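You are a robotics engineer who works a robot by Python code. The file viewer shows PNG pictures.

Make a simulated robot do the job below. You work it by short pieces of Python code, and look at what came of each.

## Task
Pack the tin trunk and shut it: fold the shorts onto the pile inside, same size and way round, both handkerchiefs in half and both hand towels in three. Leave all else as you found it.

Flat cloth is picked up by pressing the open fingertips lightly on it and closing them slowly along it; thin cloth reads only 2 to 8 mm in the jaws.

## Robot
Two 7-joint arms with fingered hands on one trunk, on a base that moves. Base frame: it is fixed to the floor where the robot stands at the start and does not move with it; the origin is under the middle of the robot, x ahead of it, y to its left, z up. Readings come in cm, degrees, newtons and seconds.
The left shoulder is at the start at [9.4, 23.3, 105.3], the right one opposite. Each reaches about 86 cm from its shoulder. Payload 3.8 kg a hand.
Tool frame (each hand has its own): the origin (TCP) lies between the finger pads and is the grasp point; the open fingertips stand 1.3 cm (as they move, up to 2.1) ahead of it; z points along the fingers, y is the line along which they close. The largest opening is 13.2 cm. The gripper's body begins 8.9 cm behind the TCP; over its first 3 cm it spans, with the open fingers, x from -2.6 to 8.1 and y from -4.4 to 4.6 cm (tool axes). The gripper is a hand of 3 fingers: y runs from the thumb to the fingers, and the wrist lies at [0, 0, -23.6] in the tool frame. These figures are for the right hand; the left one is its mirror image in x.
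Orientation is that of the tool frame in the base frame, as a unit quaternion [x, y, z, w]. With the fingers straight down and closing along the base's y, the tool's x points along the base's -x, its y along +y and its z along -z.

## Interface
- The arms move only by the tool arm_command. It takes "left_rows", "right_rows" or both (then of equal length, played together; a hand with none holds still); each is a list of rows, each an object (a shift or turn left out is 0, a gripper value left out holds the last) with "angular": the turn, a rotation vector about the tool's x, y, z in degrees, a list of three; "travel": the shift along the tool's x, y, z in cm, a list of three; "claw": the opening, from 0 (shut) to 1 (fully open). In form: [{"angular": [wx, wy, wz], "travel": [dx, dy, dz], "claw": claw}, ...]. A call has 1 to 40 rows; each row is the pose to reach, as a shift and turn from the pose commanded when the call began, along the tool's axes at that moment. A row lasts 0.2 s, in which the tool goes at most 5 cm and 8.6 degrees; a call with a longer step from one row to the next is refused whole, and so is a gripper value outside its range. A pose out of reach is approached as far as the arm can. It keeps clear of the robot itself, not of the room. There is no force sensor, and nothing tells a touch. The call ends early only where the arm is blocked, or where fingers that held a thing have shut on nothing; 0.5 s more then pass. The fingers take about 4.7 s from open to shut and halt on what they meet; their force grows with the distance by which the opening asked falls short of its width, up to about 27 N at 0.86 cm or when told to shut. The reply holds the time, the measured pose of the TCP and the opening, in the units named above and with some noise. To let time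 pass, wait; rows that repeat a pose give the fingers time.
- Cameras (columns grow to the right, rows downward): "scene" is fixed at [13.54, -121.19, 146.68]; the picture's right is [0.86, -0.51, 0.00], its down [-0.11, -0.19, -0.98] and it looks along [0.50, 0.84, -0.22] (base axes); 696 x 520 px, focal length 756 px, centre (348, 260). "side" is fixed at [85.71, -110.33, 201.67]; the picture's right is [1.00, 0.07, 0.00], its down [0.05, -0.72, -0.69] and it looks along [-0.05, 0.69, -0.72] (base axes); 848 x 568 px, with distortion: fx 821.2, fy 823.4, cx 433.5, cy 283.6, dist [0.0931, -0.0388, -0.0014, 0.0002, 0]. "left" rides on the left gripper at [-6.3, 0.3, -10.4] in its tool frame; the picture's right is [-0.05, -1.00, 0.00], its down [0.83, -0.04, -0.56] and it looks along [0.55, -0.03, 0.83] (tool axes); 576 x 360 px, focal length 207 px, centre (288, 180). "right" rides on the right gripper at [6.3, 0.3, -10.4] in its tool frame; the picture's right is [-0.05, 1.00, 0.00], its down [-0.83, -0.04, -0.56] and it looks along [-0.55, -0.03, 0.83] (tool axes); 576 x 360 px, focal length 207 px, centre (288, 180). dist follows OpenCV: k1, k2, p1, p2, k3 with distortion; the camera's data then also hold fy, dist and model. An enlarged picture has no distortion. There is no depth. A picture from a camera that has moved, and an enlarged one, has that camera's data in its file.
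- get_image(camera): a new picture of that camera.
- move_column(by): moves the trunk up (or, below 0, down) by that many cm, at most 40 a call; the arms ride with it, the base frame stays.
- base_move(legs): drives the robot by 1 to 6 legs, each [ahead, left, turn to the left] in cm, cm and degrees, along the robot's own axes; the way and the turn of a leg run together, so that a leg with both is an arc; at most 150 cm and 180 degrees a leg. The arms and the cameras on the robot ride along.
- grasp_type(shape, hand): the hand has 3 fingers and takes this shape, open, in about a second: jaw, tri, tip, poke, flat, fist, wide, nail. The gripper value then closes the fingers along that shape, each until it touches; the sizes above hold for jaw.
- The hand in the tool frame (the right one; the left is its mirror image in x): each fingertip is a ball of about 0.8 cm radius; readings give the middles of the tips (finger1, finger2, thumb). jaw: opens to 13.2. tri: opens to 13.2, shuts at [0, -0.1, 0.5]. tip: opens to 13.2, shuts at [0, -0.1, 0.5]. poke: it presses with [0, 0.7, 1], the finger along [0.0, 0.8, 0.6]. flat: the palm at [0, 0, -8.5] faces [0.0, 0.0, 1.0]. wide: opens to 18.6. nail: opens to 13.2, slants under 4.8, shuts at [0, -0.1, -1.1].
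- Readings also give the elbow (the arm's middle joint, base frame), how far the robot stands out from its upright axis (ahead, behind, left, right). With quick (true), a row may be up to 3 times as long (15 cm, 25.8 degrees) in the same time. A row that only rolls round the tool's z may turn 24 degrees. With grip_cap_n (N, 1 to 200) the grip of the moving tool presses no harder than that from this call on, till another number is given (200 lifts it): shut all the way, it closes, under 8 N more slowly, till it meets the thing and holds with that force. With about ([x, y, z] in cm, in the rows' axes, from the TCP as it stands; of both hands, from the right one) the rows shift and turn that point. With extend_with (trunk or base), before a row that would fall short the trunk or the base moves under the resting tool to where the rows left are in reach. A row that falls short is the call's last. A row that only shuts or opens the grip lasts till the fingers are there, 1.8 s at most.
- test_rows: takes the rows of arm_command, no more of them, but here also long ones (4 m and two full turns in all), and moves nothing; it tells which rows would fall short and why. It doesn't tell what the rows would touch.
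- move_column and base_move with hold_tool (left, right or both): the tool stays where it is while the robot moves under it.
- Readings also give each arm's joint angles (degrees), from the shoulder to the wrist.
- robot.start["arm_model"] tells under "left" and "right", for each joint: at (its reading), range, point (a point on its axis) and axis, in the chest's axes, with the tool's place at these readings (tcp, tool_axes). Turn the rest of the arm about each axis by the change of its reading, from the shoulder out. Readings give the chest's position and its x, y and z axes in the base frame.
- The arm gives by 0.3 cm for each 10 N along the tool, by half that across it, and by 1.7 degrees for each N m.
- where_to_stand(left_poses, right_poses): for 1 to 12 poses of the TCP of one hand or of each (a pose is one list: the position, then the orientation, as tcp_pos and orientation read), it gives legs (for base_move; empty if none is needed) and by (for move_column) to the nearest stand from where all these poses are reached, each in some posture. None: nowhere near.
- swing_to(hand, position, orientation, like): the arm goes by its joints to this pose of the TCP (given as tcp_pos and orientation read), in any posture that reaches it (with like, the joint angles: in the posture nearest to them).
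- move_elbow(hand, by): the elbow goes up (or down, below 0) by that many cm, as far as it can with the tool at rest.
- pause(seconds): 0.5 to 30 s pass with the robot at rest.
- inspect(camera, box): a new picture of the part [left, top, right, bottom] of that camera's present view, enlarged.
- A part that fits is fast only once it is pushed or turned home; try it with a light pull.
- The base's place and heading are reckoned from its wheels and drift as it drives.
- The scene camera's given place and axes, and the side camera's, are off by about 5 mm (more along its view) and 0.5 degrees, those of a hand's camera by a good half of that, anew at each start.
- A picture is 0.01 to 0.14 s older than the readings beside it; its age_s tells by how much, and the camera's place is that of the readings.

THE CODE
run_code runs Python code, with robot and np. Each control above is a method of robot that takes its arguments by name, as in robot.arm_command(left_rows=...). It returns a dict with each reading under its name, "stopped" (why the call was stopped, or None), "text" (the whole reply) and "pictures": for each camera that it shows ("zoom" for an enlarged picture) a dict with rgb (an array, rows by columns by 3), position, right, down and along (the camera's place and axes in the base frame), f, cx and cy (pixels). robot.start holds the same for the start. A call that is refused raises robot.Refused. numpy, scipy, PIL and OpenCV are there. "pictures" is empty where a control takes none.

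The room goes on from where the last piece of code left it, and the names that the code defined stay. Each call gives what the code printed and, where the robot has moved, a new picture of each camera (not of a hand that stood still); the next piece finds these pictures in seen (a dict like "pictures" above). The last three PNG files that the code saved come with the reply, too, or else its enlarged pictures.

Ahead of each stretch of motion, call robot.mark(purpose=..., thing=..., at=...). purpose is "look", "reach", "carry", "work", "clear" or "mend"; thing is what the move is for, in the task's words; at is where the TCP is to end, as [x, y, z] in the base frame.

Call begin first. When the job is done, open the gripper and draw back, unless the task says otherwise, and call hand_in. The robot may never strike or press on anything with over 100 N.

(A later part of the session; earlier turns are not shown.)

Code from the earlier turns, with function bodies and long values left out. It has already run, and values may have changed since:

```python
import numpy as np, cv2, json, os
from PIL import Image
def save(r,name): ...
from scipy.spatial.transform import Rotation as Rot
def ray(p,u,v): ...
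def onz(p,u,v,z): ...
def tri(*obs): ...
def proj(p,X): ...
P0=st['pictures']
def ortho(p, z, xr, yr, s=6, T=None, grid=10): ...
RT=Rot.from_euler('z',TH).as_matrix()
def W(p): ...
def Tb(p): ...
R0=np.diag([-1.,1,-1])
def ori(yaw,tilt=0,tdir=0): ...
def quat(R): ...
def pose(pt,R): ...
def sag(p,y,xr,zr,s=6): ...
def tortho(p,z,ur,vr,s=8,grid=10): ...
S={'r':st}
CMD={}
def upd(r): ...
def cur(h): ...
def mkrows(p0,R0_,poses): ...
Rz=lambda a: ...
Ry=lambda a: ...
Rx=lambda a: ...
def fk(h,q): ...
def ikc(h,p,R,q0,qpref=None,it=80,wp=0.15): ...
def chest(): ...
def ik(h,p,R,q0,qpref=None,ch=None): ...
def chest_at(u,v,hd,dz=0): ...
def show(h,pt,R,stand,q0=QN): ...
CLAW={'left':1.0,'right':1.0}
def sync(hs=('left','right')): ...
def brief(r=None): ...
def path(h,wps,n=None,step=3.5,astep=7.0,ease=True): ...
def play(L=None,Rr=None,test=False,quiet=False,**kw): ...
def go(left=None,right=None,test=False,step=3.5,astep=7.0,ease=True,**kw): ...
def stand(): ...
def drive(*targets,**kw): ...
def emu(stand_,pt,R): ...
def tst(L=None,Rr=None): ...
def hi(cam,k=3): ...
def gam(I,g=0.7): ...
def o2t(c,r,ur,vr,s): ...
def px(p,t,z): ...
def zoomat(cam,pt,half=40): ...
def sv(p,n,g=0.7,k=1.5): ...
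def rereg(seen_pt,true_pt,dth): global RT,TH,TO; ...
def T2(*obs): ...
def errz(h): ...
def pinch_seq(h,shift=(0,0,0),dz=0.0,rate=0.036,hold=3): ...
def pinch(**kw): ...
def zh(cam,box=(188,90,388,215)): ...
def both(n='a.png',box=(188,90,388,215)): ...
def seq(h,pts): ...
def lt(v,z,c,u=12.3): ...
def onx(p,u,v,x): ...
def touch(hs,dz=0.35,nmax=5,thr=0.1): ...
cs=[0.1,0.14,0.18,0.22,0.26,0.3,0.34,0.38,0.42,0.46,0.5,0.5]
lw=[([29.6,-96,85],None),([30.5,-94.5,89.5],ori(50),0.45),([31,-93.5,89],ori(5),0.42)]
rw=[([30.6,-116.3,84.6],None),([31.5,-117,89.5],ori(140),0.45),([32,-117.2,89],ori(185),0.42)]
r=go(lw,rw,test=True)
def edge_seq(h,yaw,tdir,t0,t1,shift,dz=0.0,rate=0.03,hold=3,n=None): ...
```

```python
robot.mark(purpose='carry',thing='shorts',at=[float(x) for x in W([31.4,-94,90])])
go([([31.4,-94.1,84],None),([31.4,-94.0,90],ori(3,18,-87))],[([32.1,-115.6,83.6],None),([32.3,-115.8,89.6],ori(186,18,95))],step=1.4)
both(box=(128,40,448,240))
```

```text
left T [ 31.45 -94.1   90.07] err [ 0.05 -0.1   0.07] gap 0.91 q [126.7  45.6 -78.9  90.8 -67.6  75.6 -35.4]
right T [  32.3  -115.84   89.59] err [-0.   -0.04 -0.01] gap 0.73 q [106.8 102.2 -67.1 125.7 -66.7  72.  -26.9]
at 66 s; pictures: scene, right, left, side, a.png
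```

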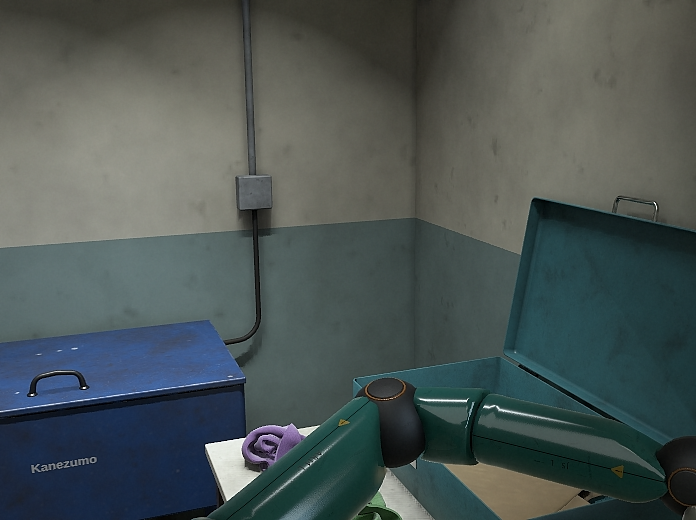

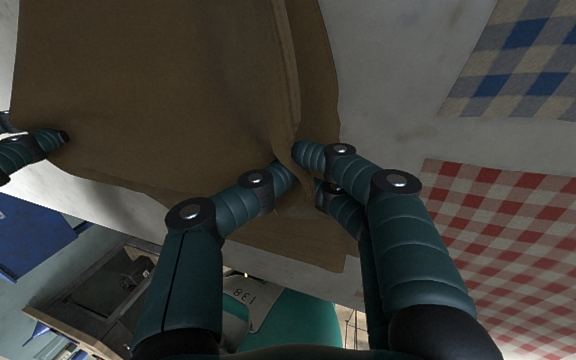

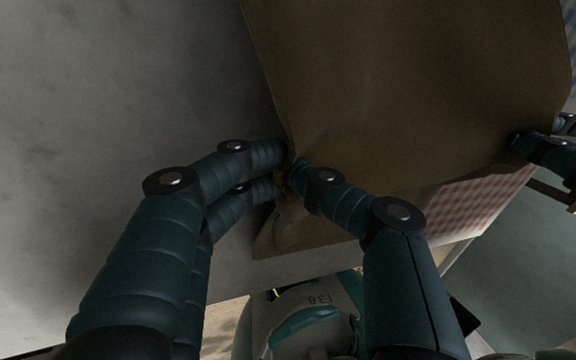

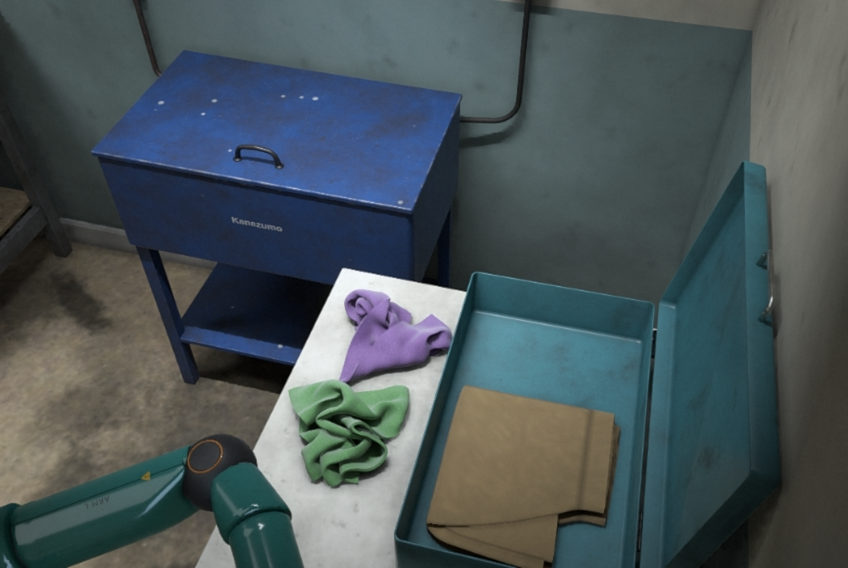

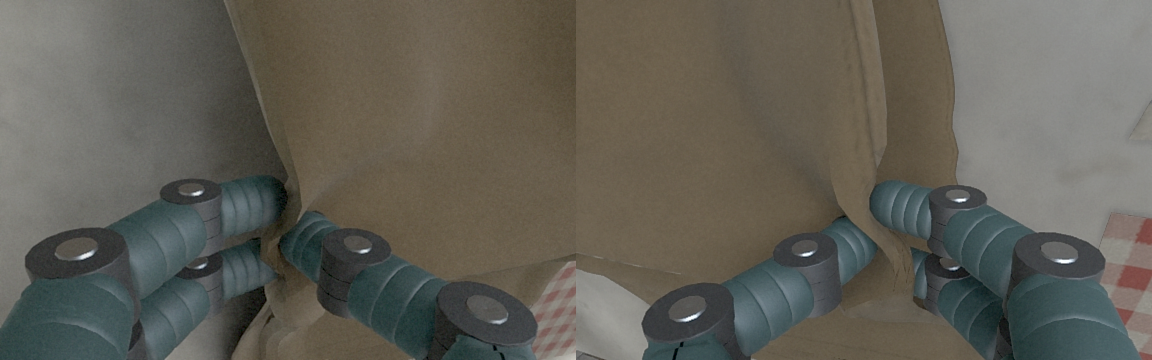

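```python
HR3=hi('right',2);HL3=hi('left',2)
a=gam(tortho(HL3,80.4,(5,45),(-110,-80),18,5),0.6);b=gam(tortho(HR3,80.0,(5,45),(-130,-100),18,5),0.6)
Image.fromarray(np.hstack([a,b])).save('a.png')
```

```text
at 66 s; pictures: a.png
```

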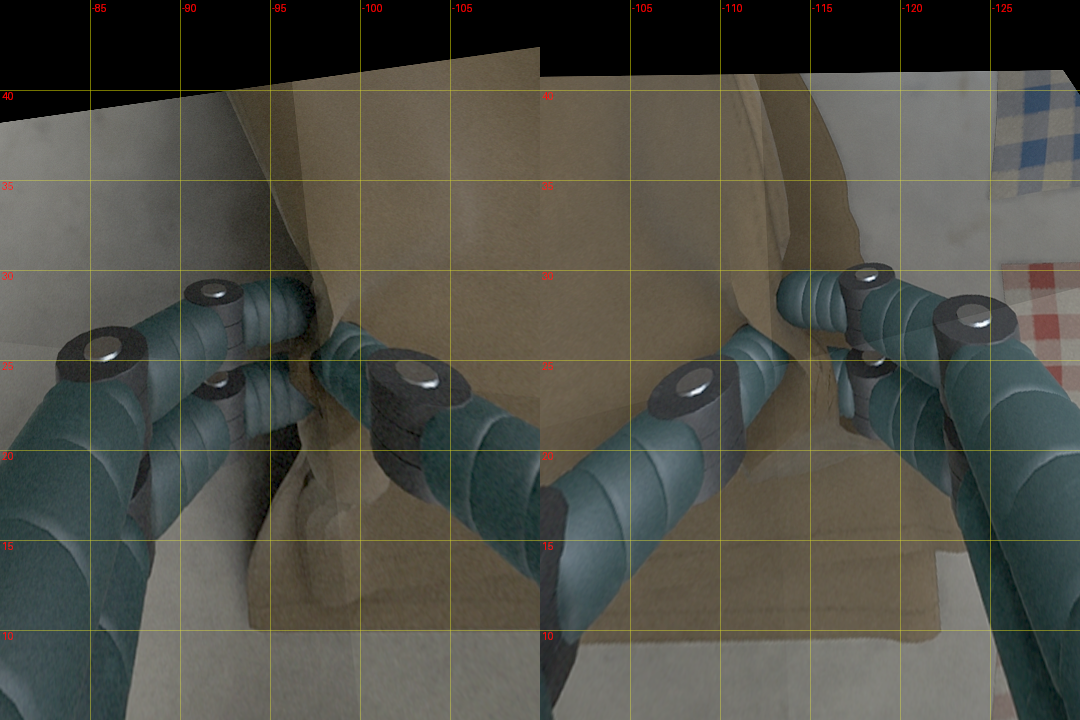

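```python
robot.mark(purpose='mend',thing='shorts',at=[float(x) for x in W([32.3,-114.2,81.2])])
go([([31.4,-94.0,88],None)],[([32.3,-113.5,85],ori(187,8,97)),([32.1,-112.4,81.9],ori(188,0,98))],step=1.8,quiet=True)
cs=[0.1,0.14,0.18,0.22,0.26,0.3,0.34,0.34,0.34]
Rr=seq('right',[([32.1+0.25*i/6,-112.4-1.75*min(i,6)/6,81.8],None,c) for i,c in enumerate(cs)])+seq('right',[([32.35,-114.15,81.3],None,0.34),([32.35,-114.15,80.85],None,0.34)])
play(None,Rr);print(S['r']['right_fingertips'])
sv(zh('right',(168,60,408,260)),'a.png',0.6,2)
```

```text
left T [ 31.35 -94.09  88.04] err [-0.05 -0.09  0.04] gap 0.73 q [124.8  45.2 -79.8  91.7 -69.4  73.7 -35.2]
right T [  32.35 -114.14   81.18] err [-0.    0.01  0.33] gap 4.51 q [107.1  84.4 -76.1 124.7 -85.4  81.  -12.5]
[[1.16, 3.02, 0.5], [-1.25, 3.01, 0.54], [-0.02, -3.08, 0.3]]
at 71 s; pictures: scene, right, left, side, a.png
```

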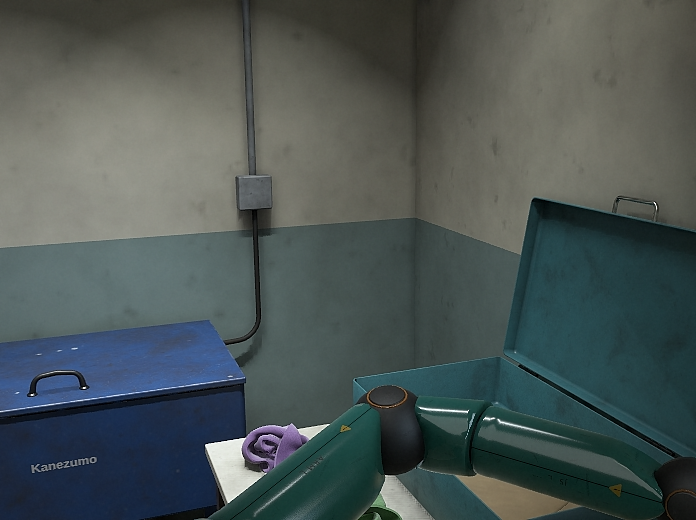

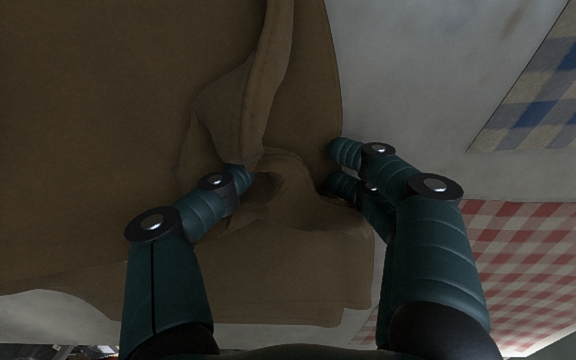

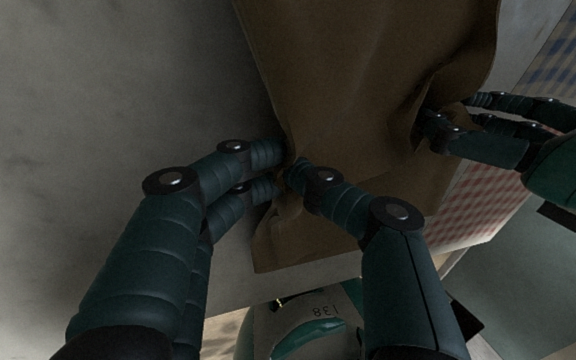

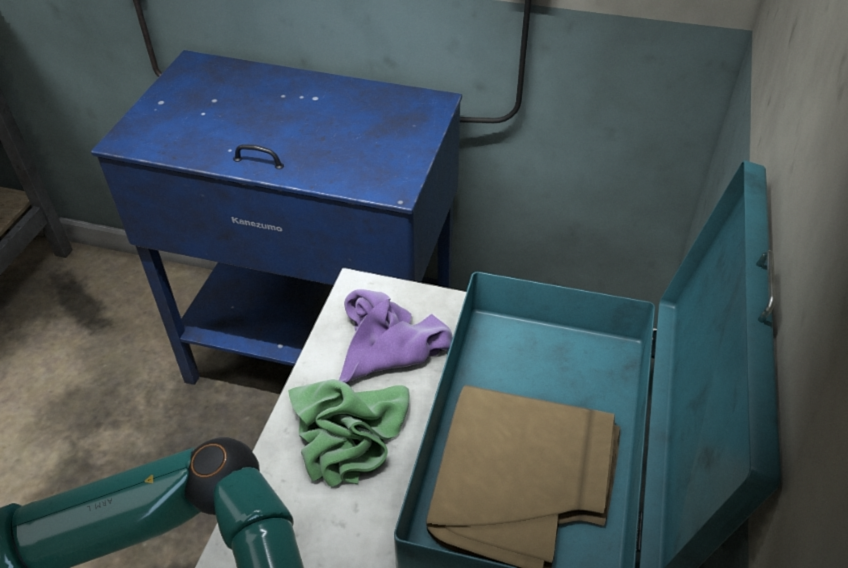

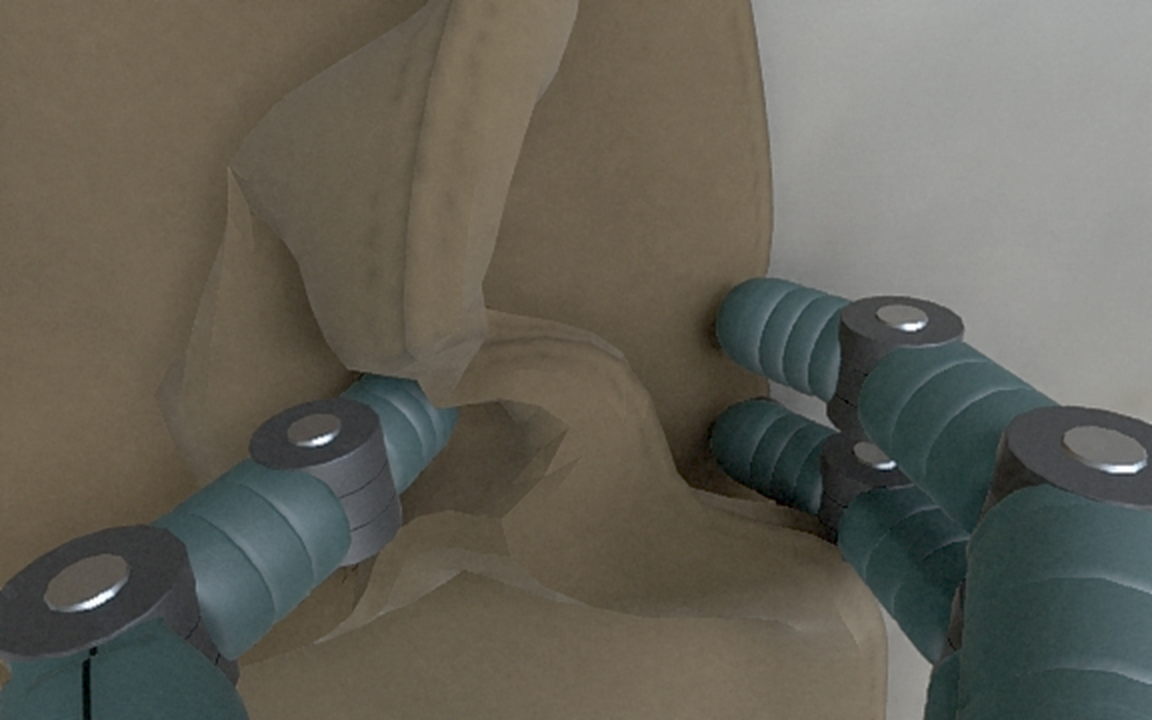

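```python
robot.mark(purpose='mend',thing='shorts',at=[float(x) for x in W([32.2,-113,81])])
play(None,edge_seq('right',188,98,0,0,1.3,dz=-0.2,n=10));print(S['r']['right_fingertips'])
sv(zh('right',(168,60,408,260)),'a.png',0.6,1.5)
robot.mark(purpose='carry',thing='shorts',at=[float(x) for x in W([32.3,-114.5,89])])
go([([31.4,-94.0,89.5],None)],[([32.2,-113.2,83.6],None),([32.3,-114.6,89],ori(186,15,95))],step=1.4)
both('b.png',box=(128,40,448,240))
```

```text
left T [ 31.35 -94.11  88.04] err [-0.05 -0.11  0.04] gap 0.73 q [124.8  45.2 -79.8  91.7 -69.4  73.7 -35.2]
right T [  32.18 -113.04   80.95] err [ 0.01 -0.18  0.3 ] gap 1.19 q [108.5  82.  -77.6 124.1 -85.7  81.1 -10.9]
[[1.21, 0.97, 0.32], [-1.2, 1.19, 0.35], [-0.02, -0.58, 0.08]]
left T [ 31.41 -94.08  89.52] err [ 0.01 -0.08  0.02] gap 0.73 q [125.9  45.5 -78.9  91.2 -68.3  75.2 -35.2]
right T [  32.32 -114.62   88.97] err [ 0.02 -0.02 -0.03] gap 1.08 q [108.9  97.8 -68.8 125.6 -70.2  74.3 -22.2]
at 75 s; pictures: scene, right, left, side, a.png, b.png
```

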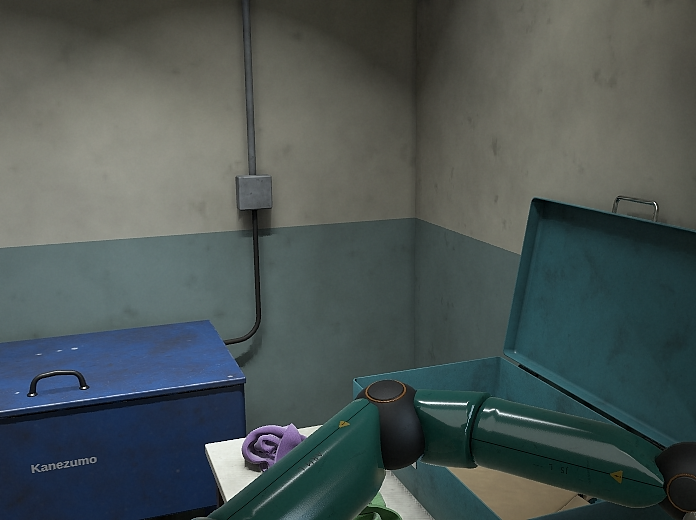

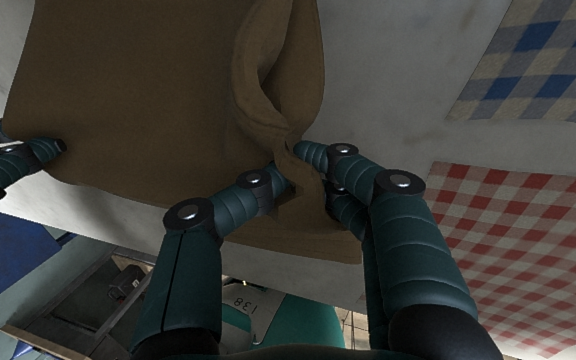

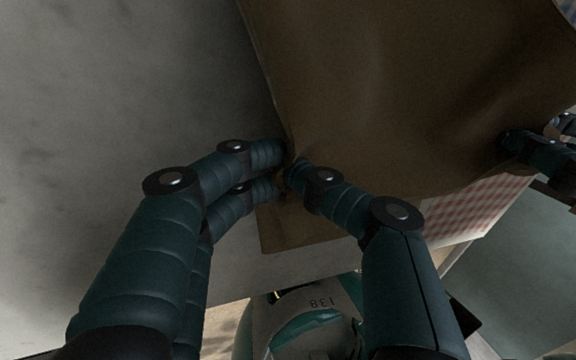

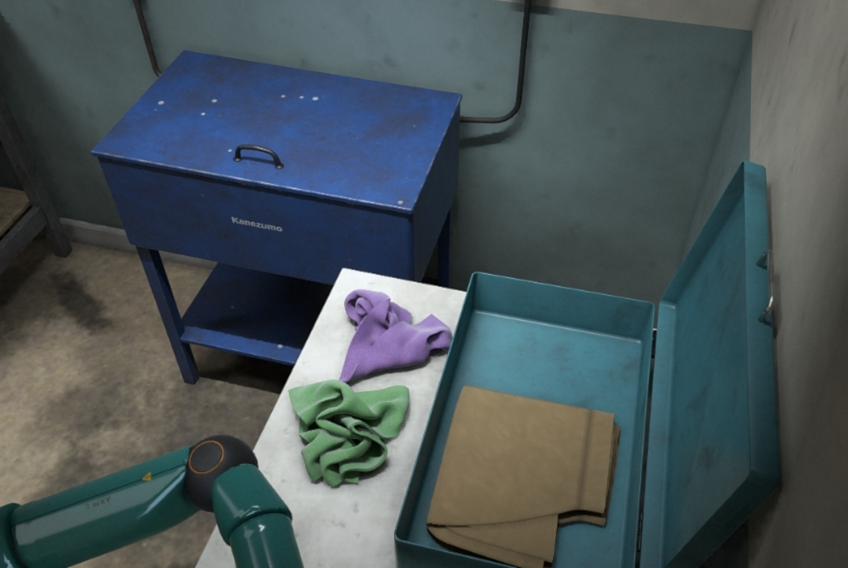

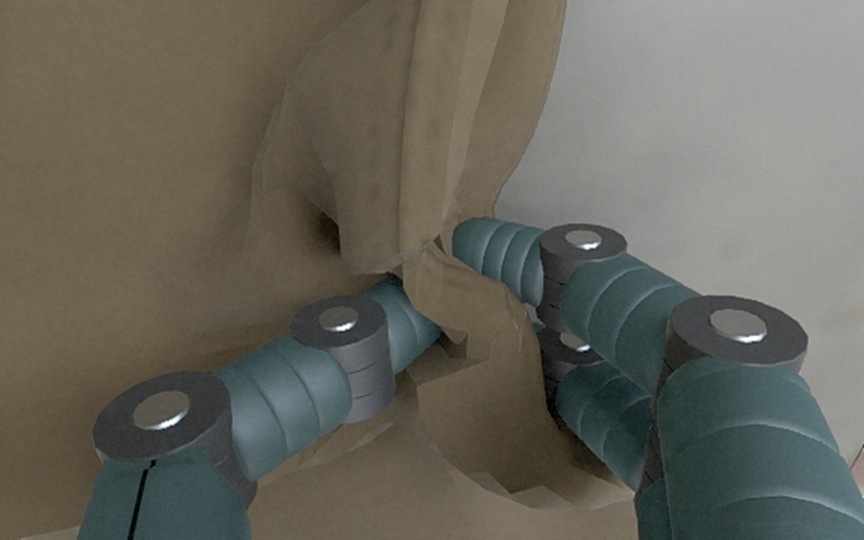

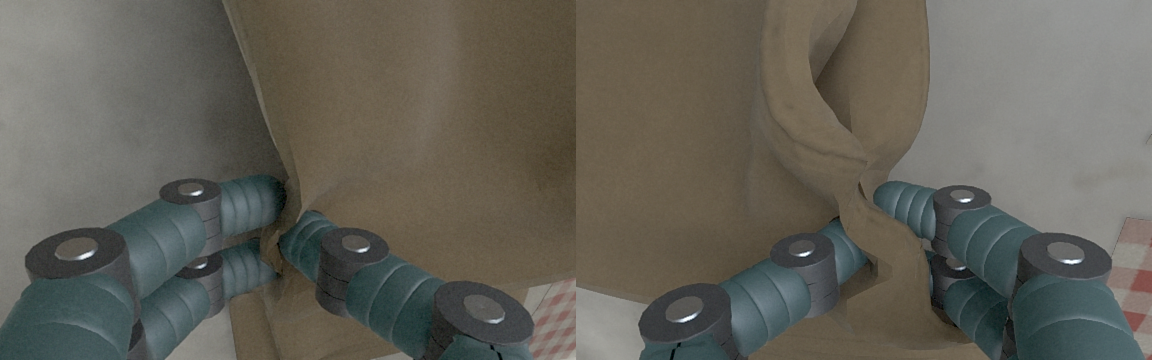

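```python
def rob(p):
    u,v,a=stand();return np.array([u,v,0])+Rz(a)@np.array(p,float)
def ori2(yaw,side,fwd,hd=0):
    """yaw; lean of the fingers to the left (side) and ahead (fwd), about axes turned by hd"""
    return RT@Rz(hd)@Ry(-fwd)@Rx(side)@Rz(yaw)@R0
hd=stand()[2]
lw=[([32.5,-94,100],ori2(3,-20,0)),([33.5,-93,110],ori2(0,-22,5,6)),(rob([48,10.7,121.5]),ori2(0,-22,15,hd))]
rw=[([33.4,-115.2,99.6],ori2(184,20,0)),([35.5,-114.2,109.7],ori2(182,22,5,6)),(rob([48,-10.7,121.3]),ori2(182,22,15,hd))]
print(lw[-1][0],rw[-1][0])
r=go(lw,rw,test=True)
if 'every row' in r['text']:
    robot.mark(purpose='carry',thing='shorts',at=[float(x) for x in W(lw[-1][0])])
    go(lw,rw,step=2.5)
```

```text
[ 24.3 -80.8 121.5] [  31.7 -100.8  121.3]
every row is in reach
left T [ 24.35 -80.82 121.45] err [ 0.04 -0.06 -0.05] gap 0.73 q [153.1  68.9 -68.   86.2 -57.6  98.4 -28.7]
right T [  31.74 -100.89  121.26] err [ 0.01 -0.06 -0.04] gap 1.05 q [145.9  67.2 -56.5  86.6 -62.4 103.4 -28. ]
at 79 s; pictures: scene, right, left, side
```

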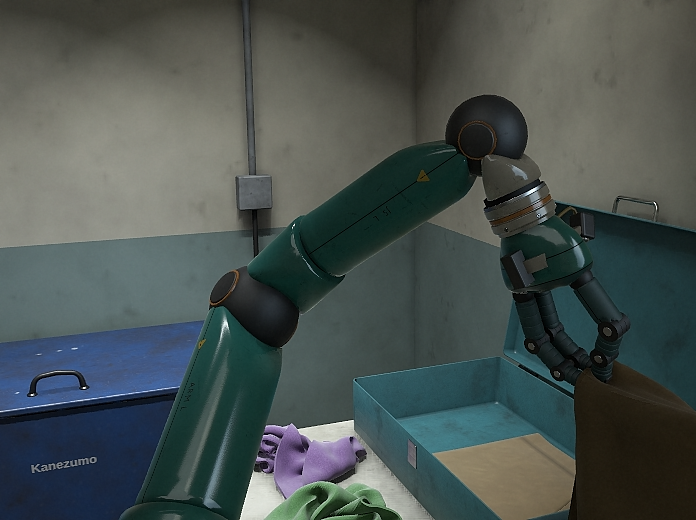

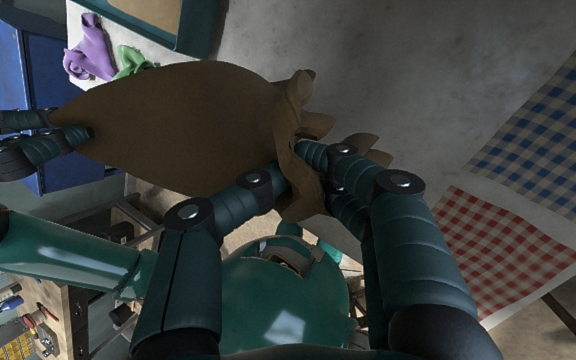

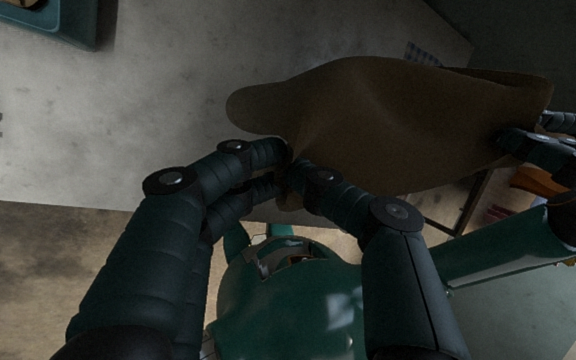

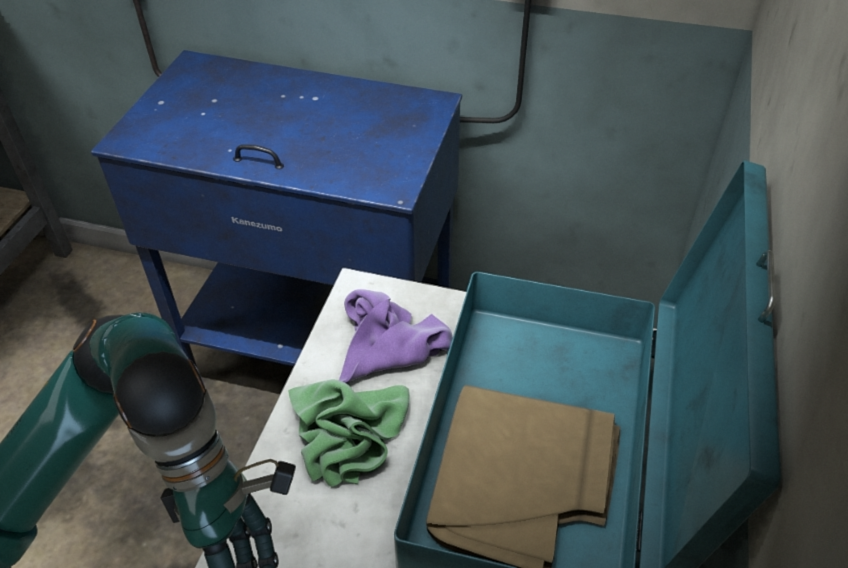

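```python
robot.mark(purpose='carry',thing='shorts',at=[float(x) for x in W([31.5,-26,121.5])])
drive((-16.8,-36.5,0));brief()
HR3=hi('right',2);HL3=hi('left',2)
a=gam(tortho(HL3,80.0,(-5,65),(-70,10),9,5),0.7);b=gam(tortho(HR3,80.0,(-5,65),(-70,10),9,5),0.7)
Image.fromarray(np.hstack([a,b])).save('a.png')
```

```text
stand [-16.7 -38.1   1.2] None
left T [ 31.16 -26.85 121.47] err [0. 0. 0.] gap 0.73 q [153.2  68.9 -68.   86.3 -57.8  98.4 -28.6]
right T [ 31.61 -48.22 121.18] err [0. 0. 0.] gap 1.01 q [145.8  67.3 -56.4  86.7 -62.4 103.3 -28.1]
at 86 s; pictures: scene, right, left, side, a.png
```

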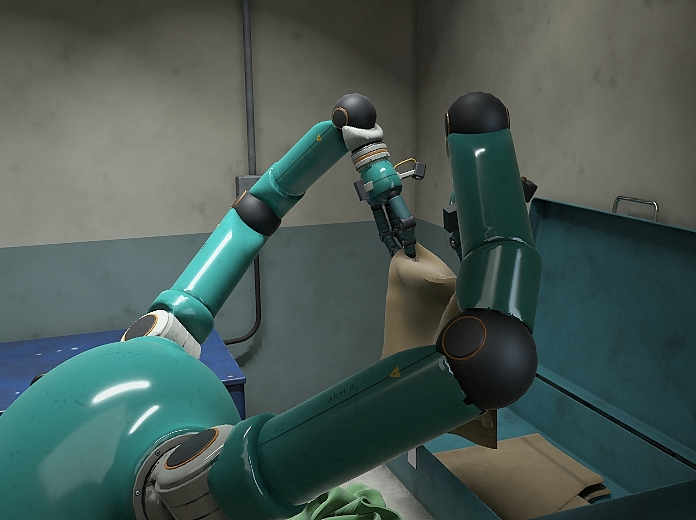

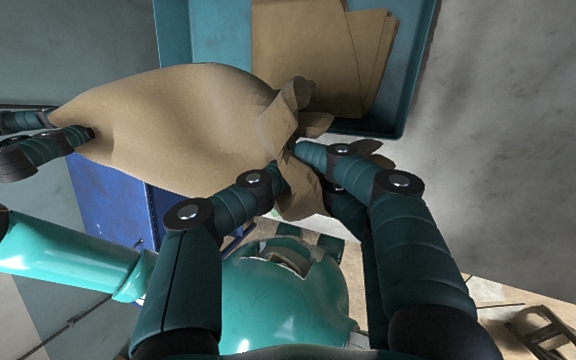

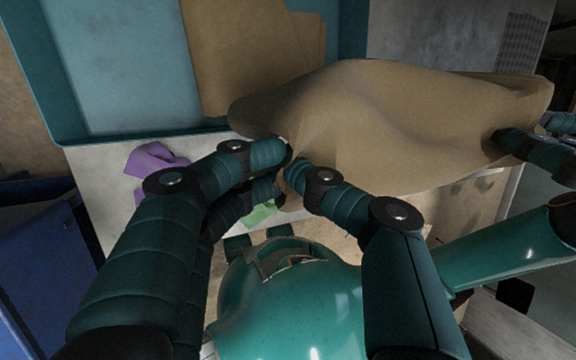

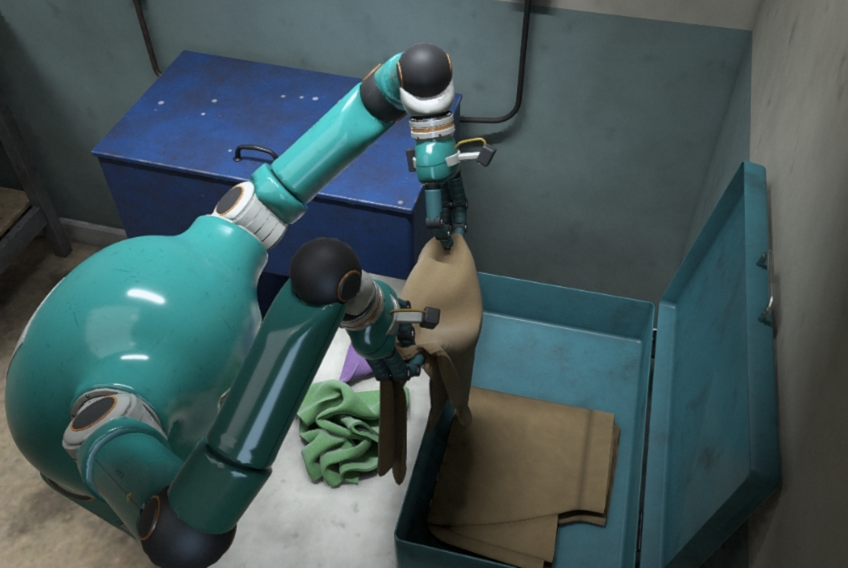

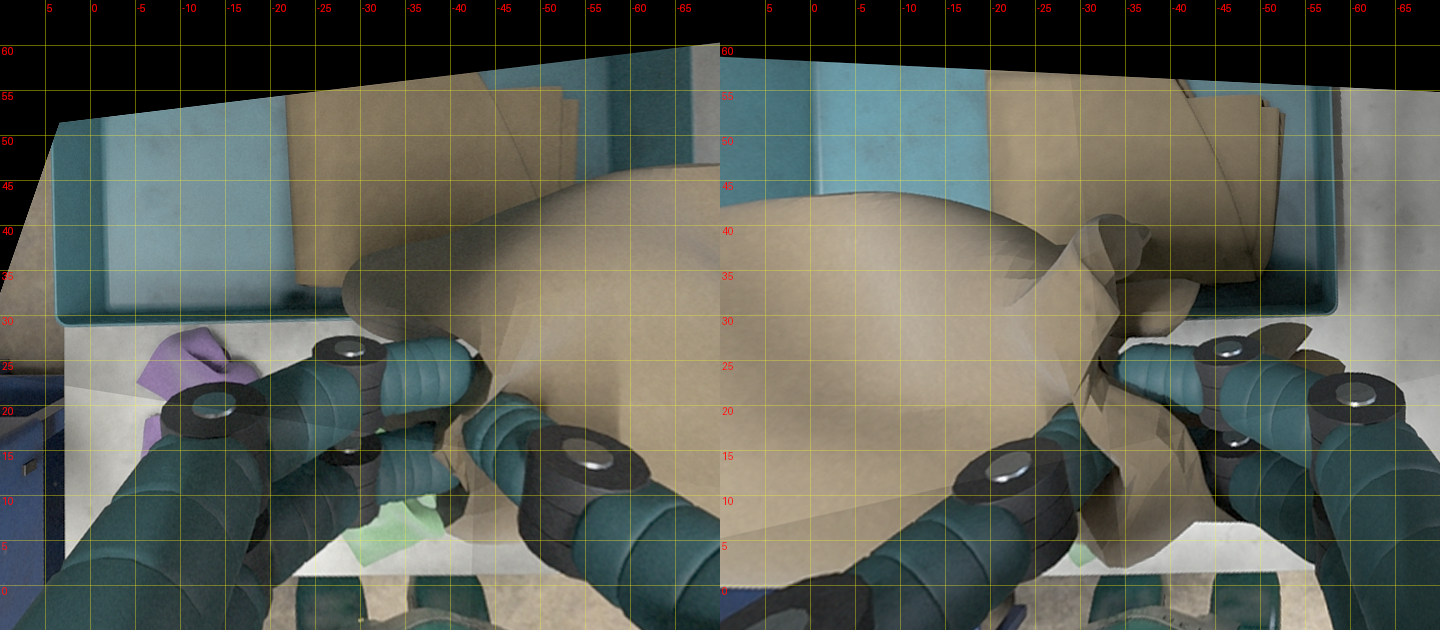

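```python
z1=save(robot.inspect(camera='side',box=[330,210,560,500]),'z1.png')
z3=save(robot.inspect(camera='scene',box=[350,220,560,470]),'z3.png')
g=((-5,65),(-70,10),9)
T2((HL3,*px(HL3,o2t(561,87,*g),80)),(HR3,*px(HR3,o2t(1259-720,95,*g),80)))
T2((HL3,*px(HL3,o2t(487,87,*g),80)),(HR3,*px(HR3,o2t(1193-720,97,*g),80)))
print('pile FL',Tb(onz(HL3,*px(HL3,o2t(297,285,*g),80),82.4)),'pile L far',Tb(onz(HL3,*px(HL3,o2t(286,97,*g),80),82.4)),Tb(onz(HR3,*px(HR3,o2t(986-720,72,*g),80),82.4)))
print('pile FR',Tb(onz(HR3,*px(HR3,o2t(1257-720,281,*g),80),82.4)))
print('trunk FL top',Tb(onz(HL3,*px(HL3,o2t(57,325,*g),80),91)),'FR top',Tb(onz(HR3,*px(HR3,o2t(1336-720,314,*g),80),91)))
```

```text
[ 53.37 -50.03  83.97] [0.36, 0.36]
[ 53.77 -42.98  82.65] [0.48, 0.48]
pile FL [ 33.4 -23.   82.4] pile L far [ 53.3 -21.8  82.4] [ 56.  -21.   82.4]
pile FR [ 33.8 -49.8  82.4]
trunk FL top [30.1 -1.8 91. ] FR top [ 31.2 -57.1  91. ]
at 88 s; pictures: z1.png, z3.png
```

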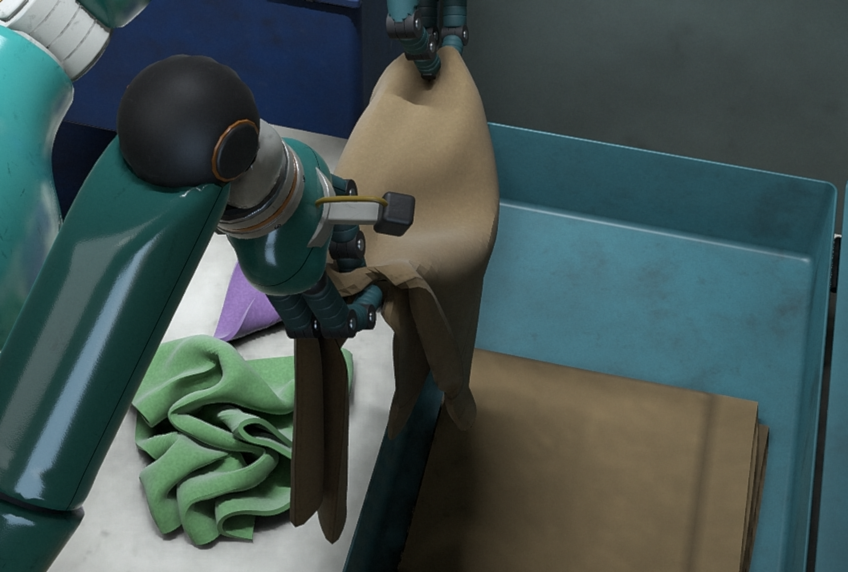

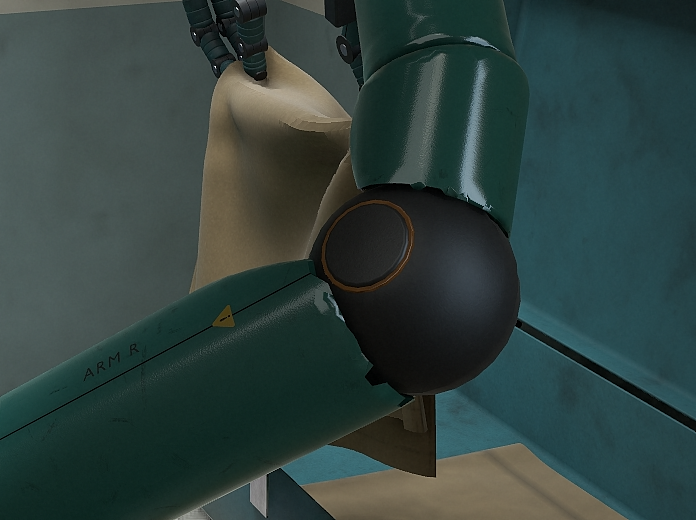

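```python
rereg([31.2,-57.1],[29.3,-58.3],1.1);brief()
VL,VR=-26.7,-48.1
lw=[([45,VL,119.5],ori2(0,-20,22)),([55,VL,114],ori2(0,-20,28)),([57.3,VL,108.5],ori2(0,-20,28))]
rw=[([45,VR,119.5],ori2(182,20,22)),([55,VR,114],ori2(182,20,28)),([57.3,VR,108.5],ori2(182,20,28))]
r=go(lw,rw,test=True)
if 'every row' in r['text']:
    robot.mark(purpose='carry',thing='shorts',at=[float(x) for x in W(lw[-1][0])])
    go(lw,rw,step=2.0)
    z1=save(robot.inspect(camera='side',box=[450,250,760,560]),'z1.png')
    z3=save(robot.inspect(camera='scene',box=[430,290,696,520]),'z3.png')
```

```text
stand [-18.2 -38.4   0.1]
left T [ 29.84 -28.05 121.47] err [0. 0. 0.] gap 0.73 q [153.2  68.9 -68.   86.3 -57.8  98.4 -28.6]
right T [ 29.88 -49.43 121.18] err [0. 0. 0.] gap 1.01 q [145.8  67.3 -56.4  86.7 -62.4 103.3 -28.1]
every row is in reach
left T [ 57.29 -26.61 108.5 ] err [-0.01  0.09  0.  ] gap 0.73 q [135.2  47.4 -72.4  43.3 -78.6  78.5 -66.5]
right T [ 57.22 -48.01 108.41] err [-0.08  0.09 -0.09] gap 1.01 q [133.2  44.1 -64.5  42.4 -85.8  81.  -66.7]
at 92 s; pictures: scene, right, left, side, z1.png, z3.png
```

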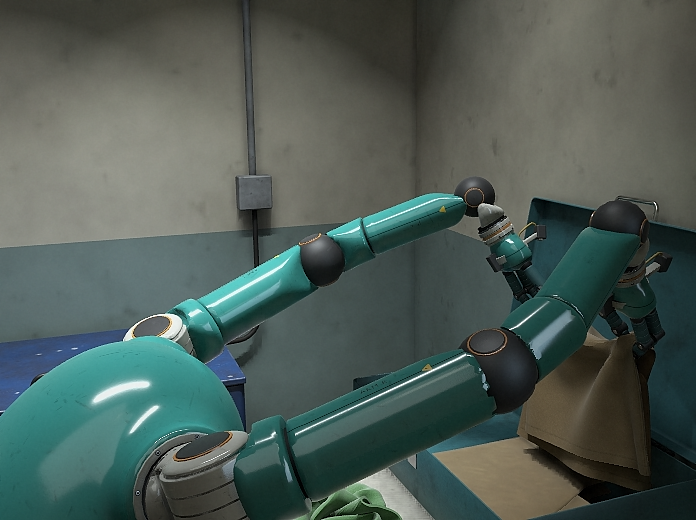

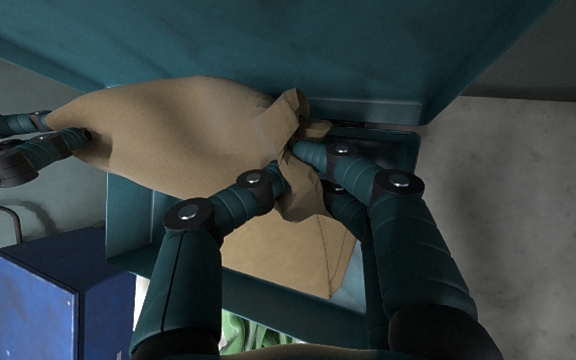

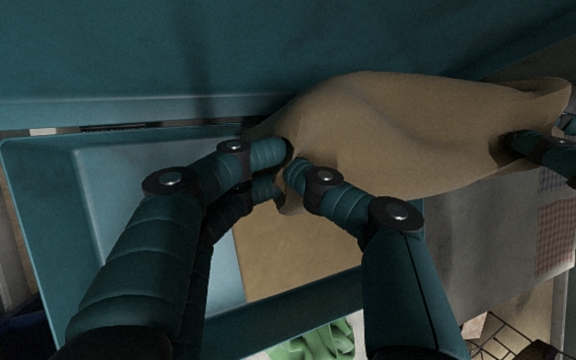

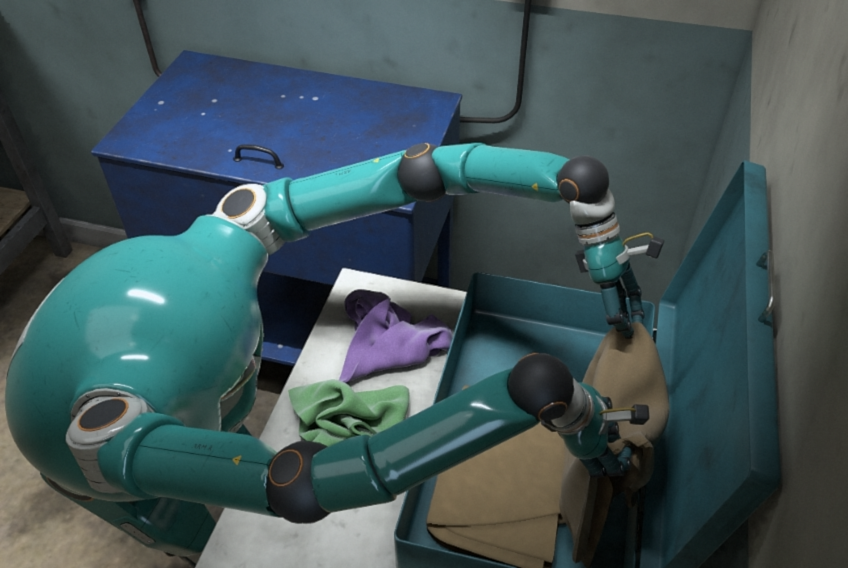

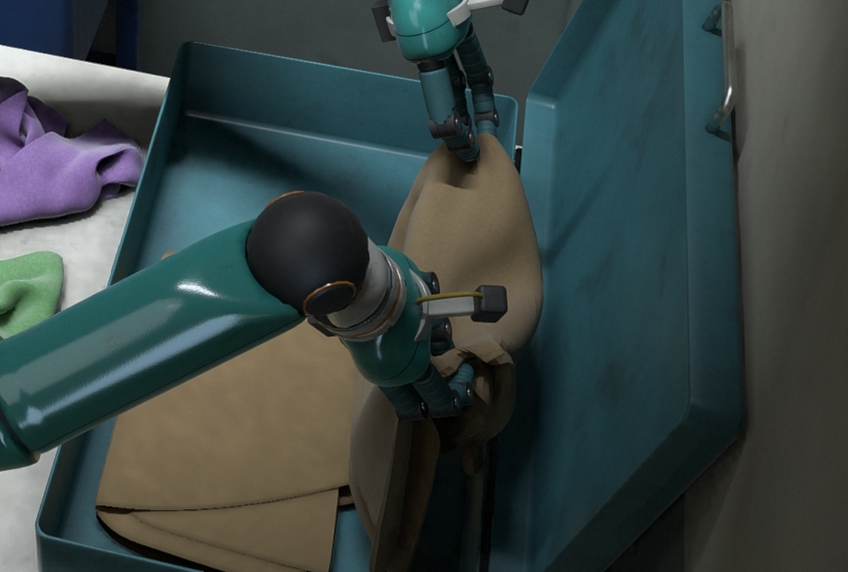

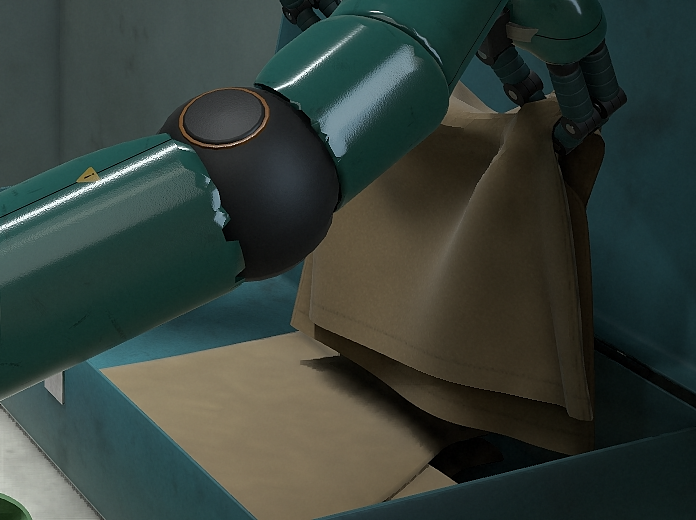

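```python
pts=[(56.5,106.3,28,20),(53.5,104.3,26,20),(48.8,99.8,20,20),(43.3,94.2,12,18),(38,88.8,4,14),(35.2,85.8,0,11),(34.2,84.7,0,10)]
lw=[([u,VL,z],ori2(0,-20,f)) for u,z,f,s in pts]
rw=[([u,VR,z-0.2],ori2(182,s,f)) for u,z,f,s in pts]
r=go(lw,rw,test=True)
if 'every row' in r['text']:
    robot.mark(purpose='carry',thing='shorts',at=[float(x) for x in W(lw[-1][0])])
    go(lw,rw,step=1.5)
    z1=save(robot.inspect(camera='side',box=[390,330,690,568]),'z1.png')
    z3=save(robot.inspect(camera='scene',box=[400,370,660,520]),'z3.png')
    both('b.png',box=(88,0,488,250))
```

```text
every row is in reach
left T [ 34.47 -26.77  85.26] err [ 0.27 -0.07  0.56] gap 0.73 q [115.2  71.1 -79.6 104.4 -71.5  67.3 -33.4]
right T [ 34.31 -47.98  85.01] err [0.11 0.12 0.51] gap 0.98 q [113.7  61.6 -73.1 102.  -80.4  80.6 -25.9]
at 99 s; pictures: scene, right, left, side, z1.png, z3.png, b.png
```

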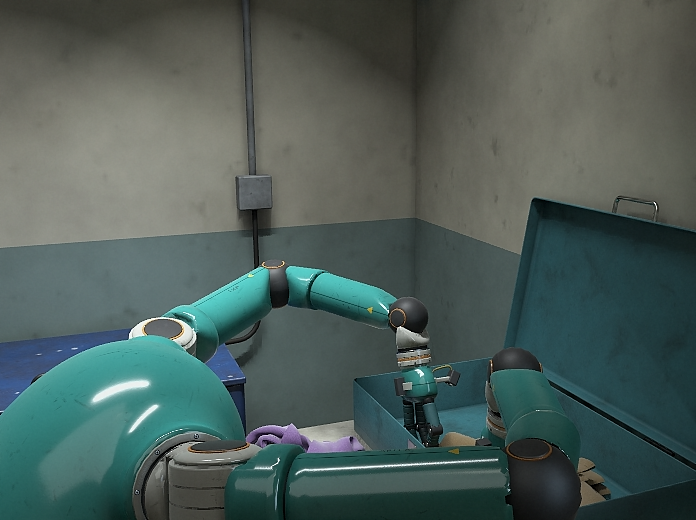

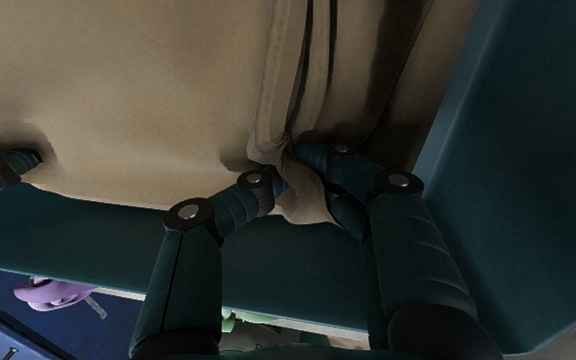

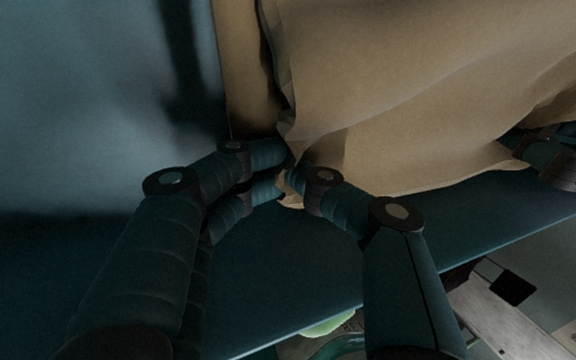

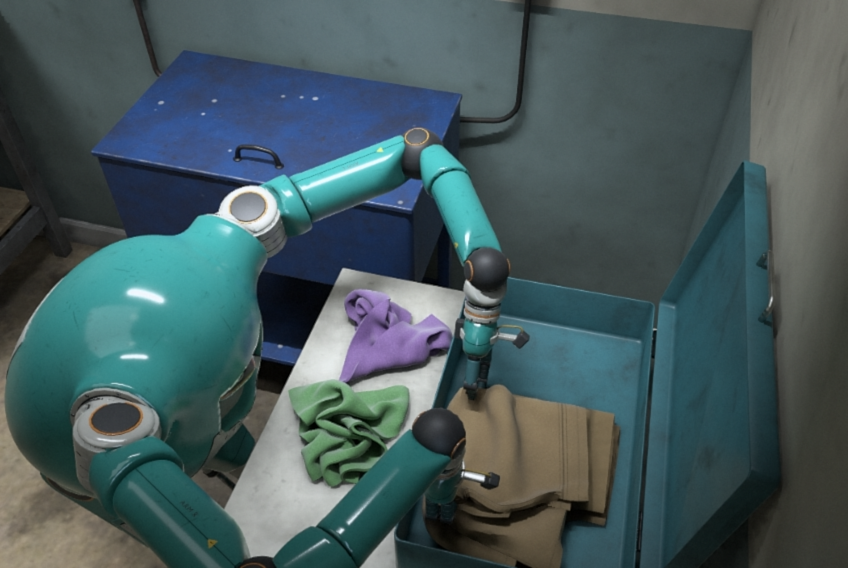

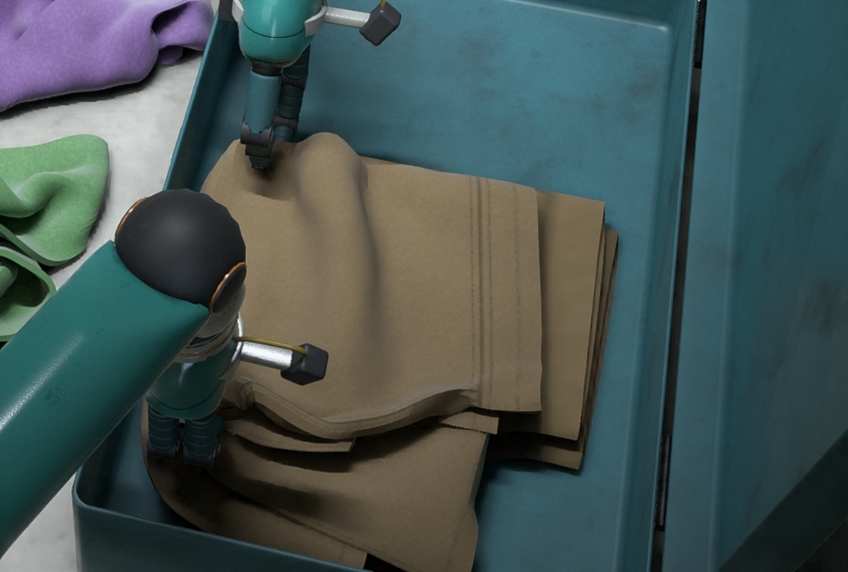

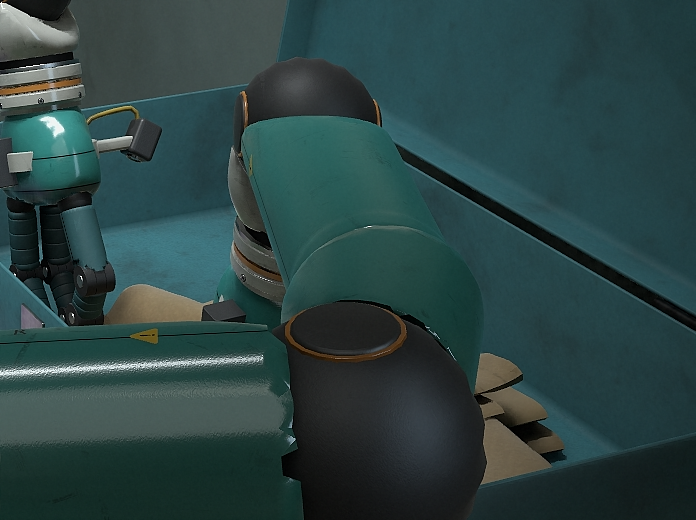

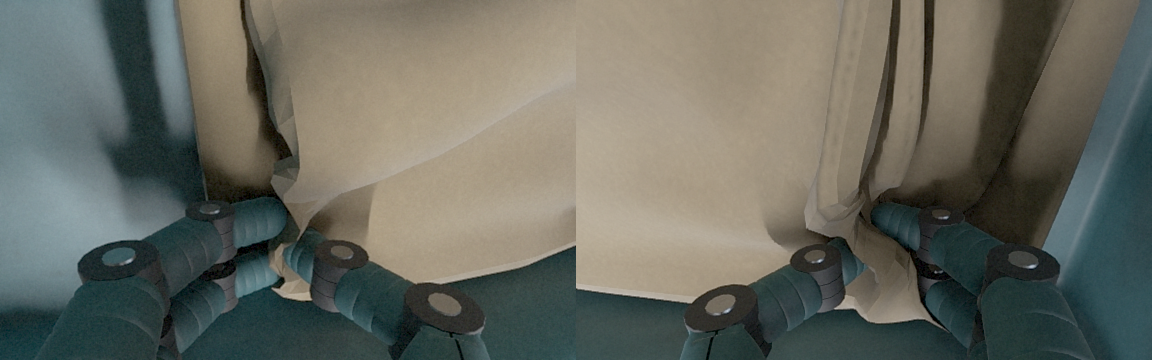

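```python
TH0=np.radians(-10.6);TO0=np.array([58.1,9.0,0.]);RT0=Rot.from_euler('z',TH0).as_matrix()
def fix(p):
    q=dict(p);M=RT@RT0.T
    q['position']=W((np.array(p['position'])-TO0)@RT0)
    for a in('right','down','along'):q[a]=M@np.array(p[a])
    return q
def side(box): return fix(robot.inspect(camera='side',box=list(box))['pictures']['zoom'])
zs=side([390,340,690,568])
a=gam(tortho(zs,84.2,(25,65),(-60,-15),16,5));b=gam(tortho(fix(P0['side']),83,(25,65),(-60,-15),16,5))
Image.fromarray(np.hstack([a,b])).save('a.png')
```

```text
at 99 s; pictures: a.png
```

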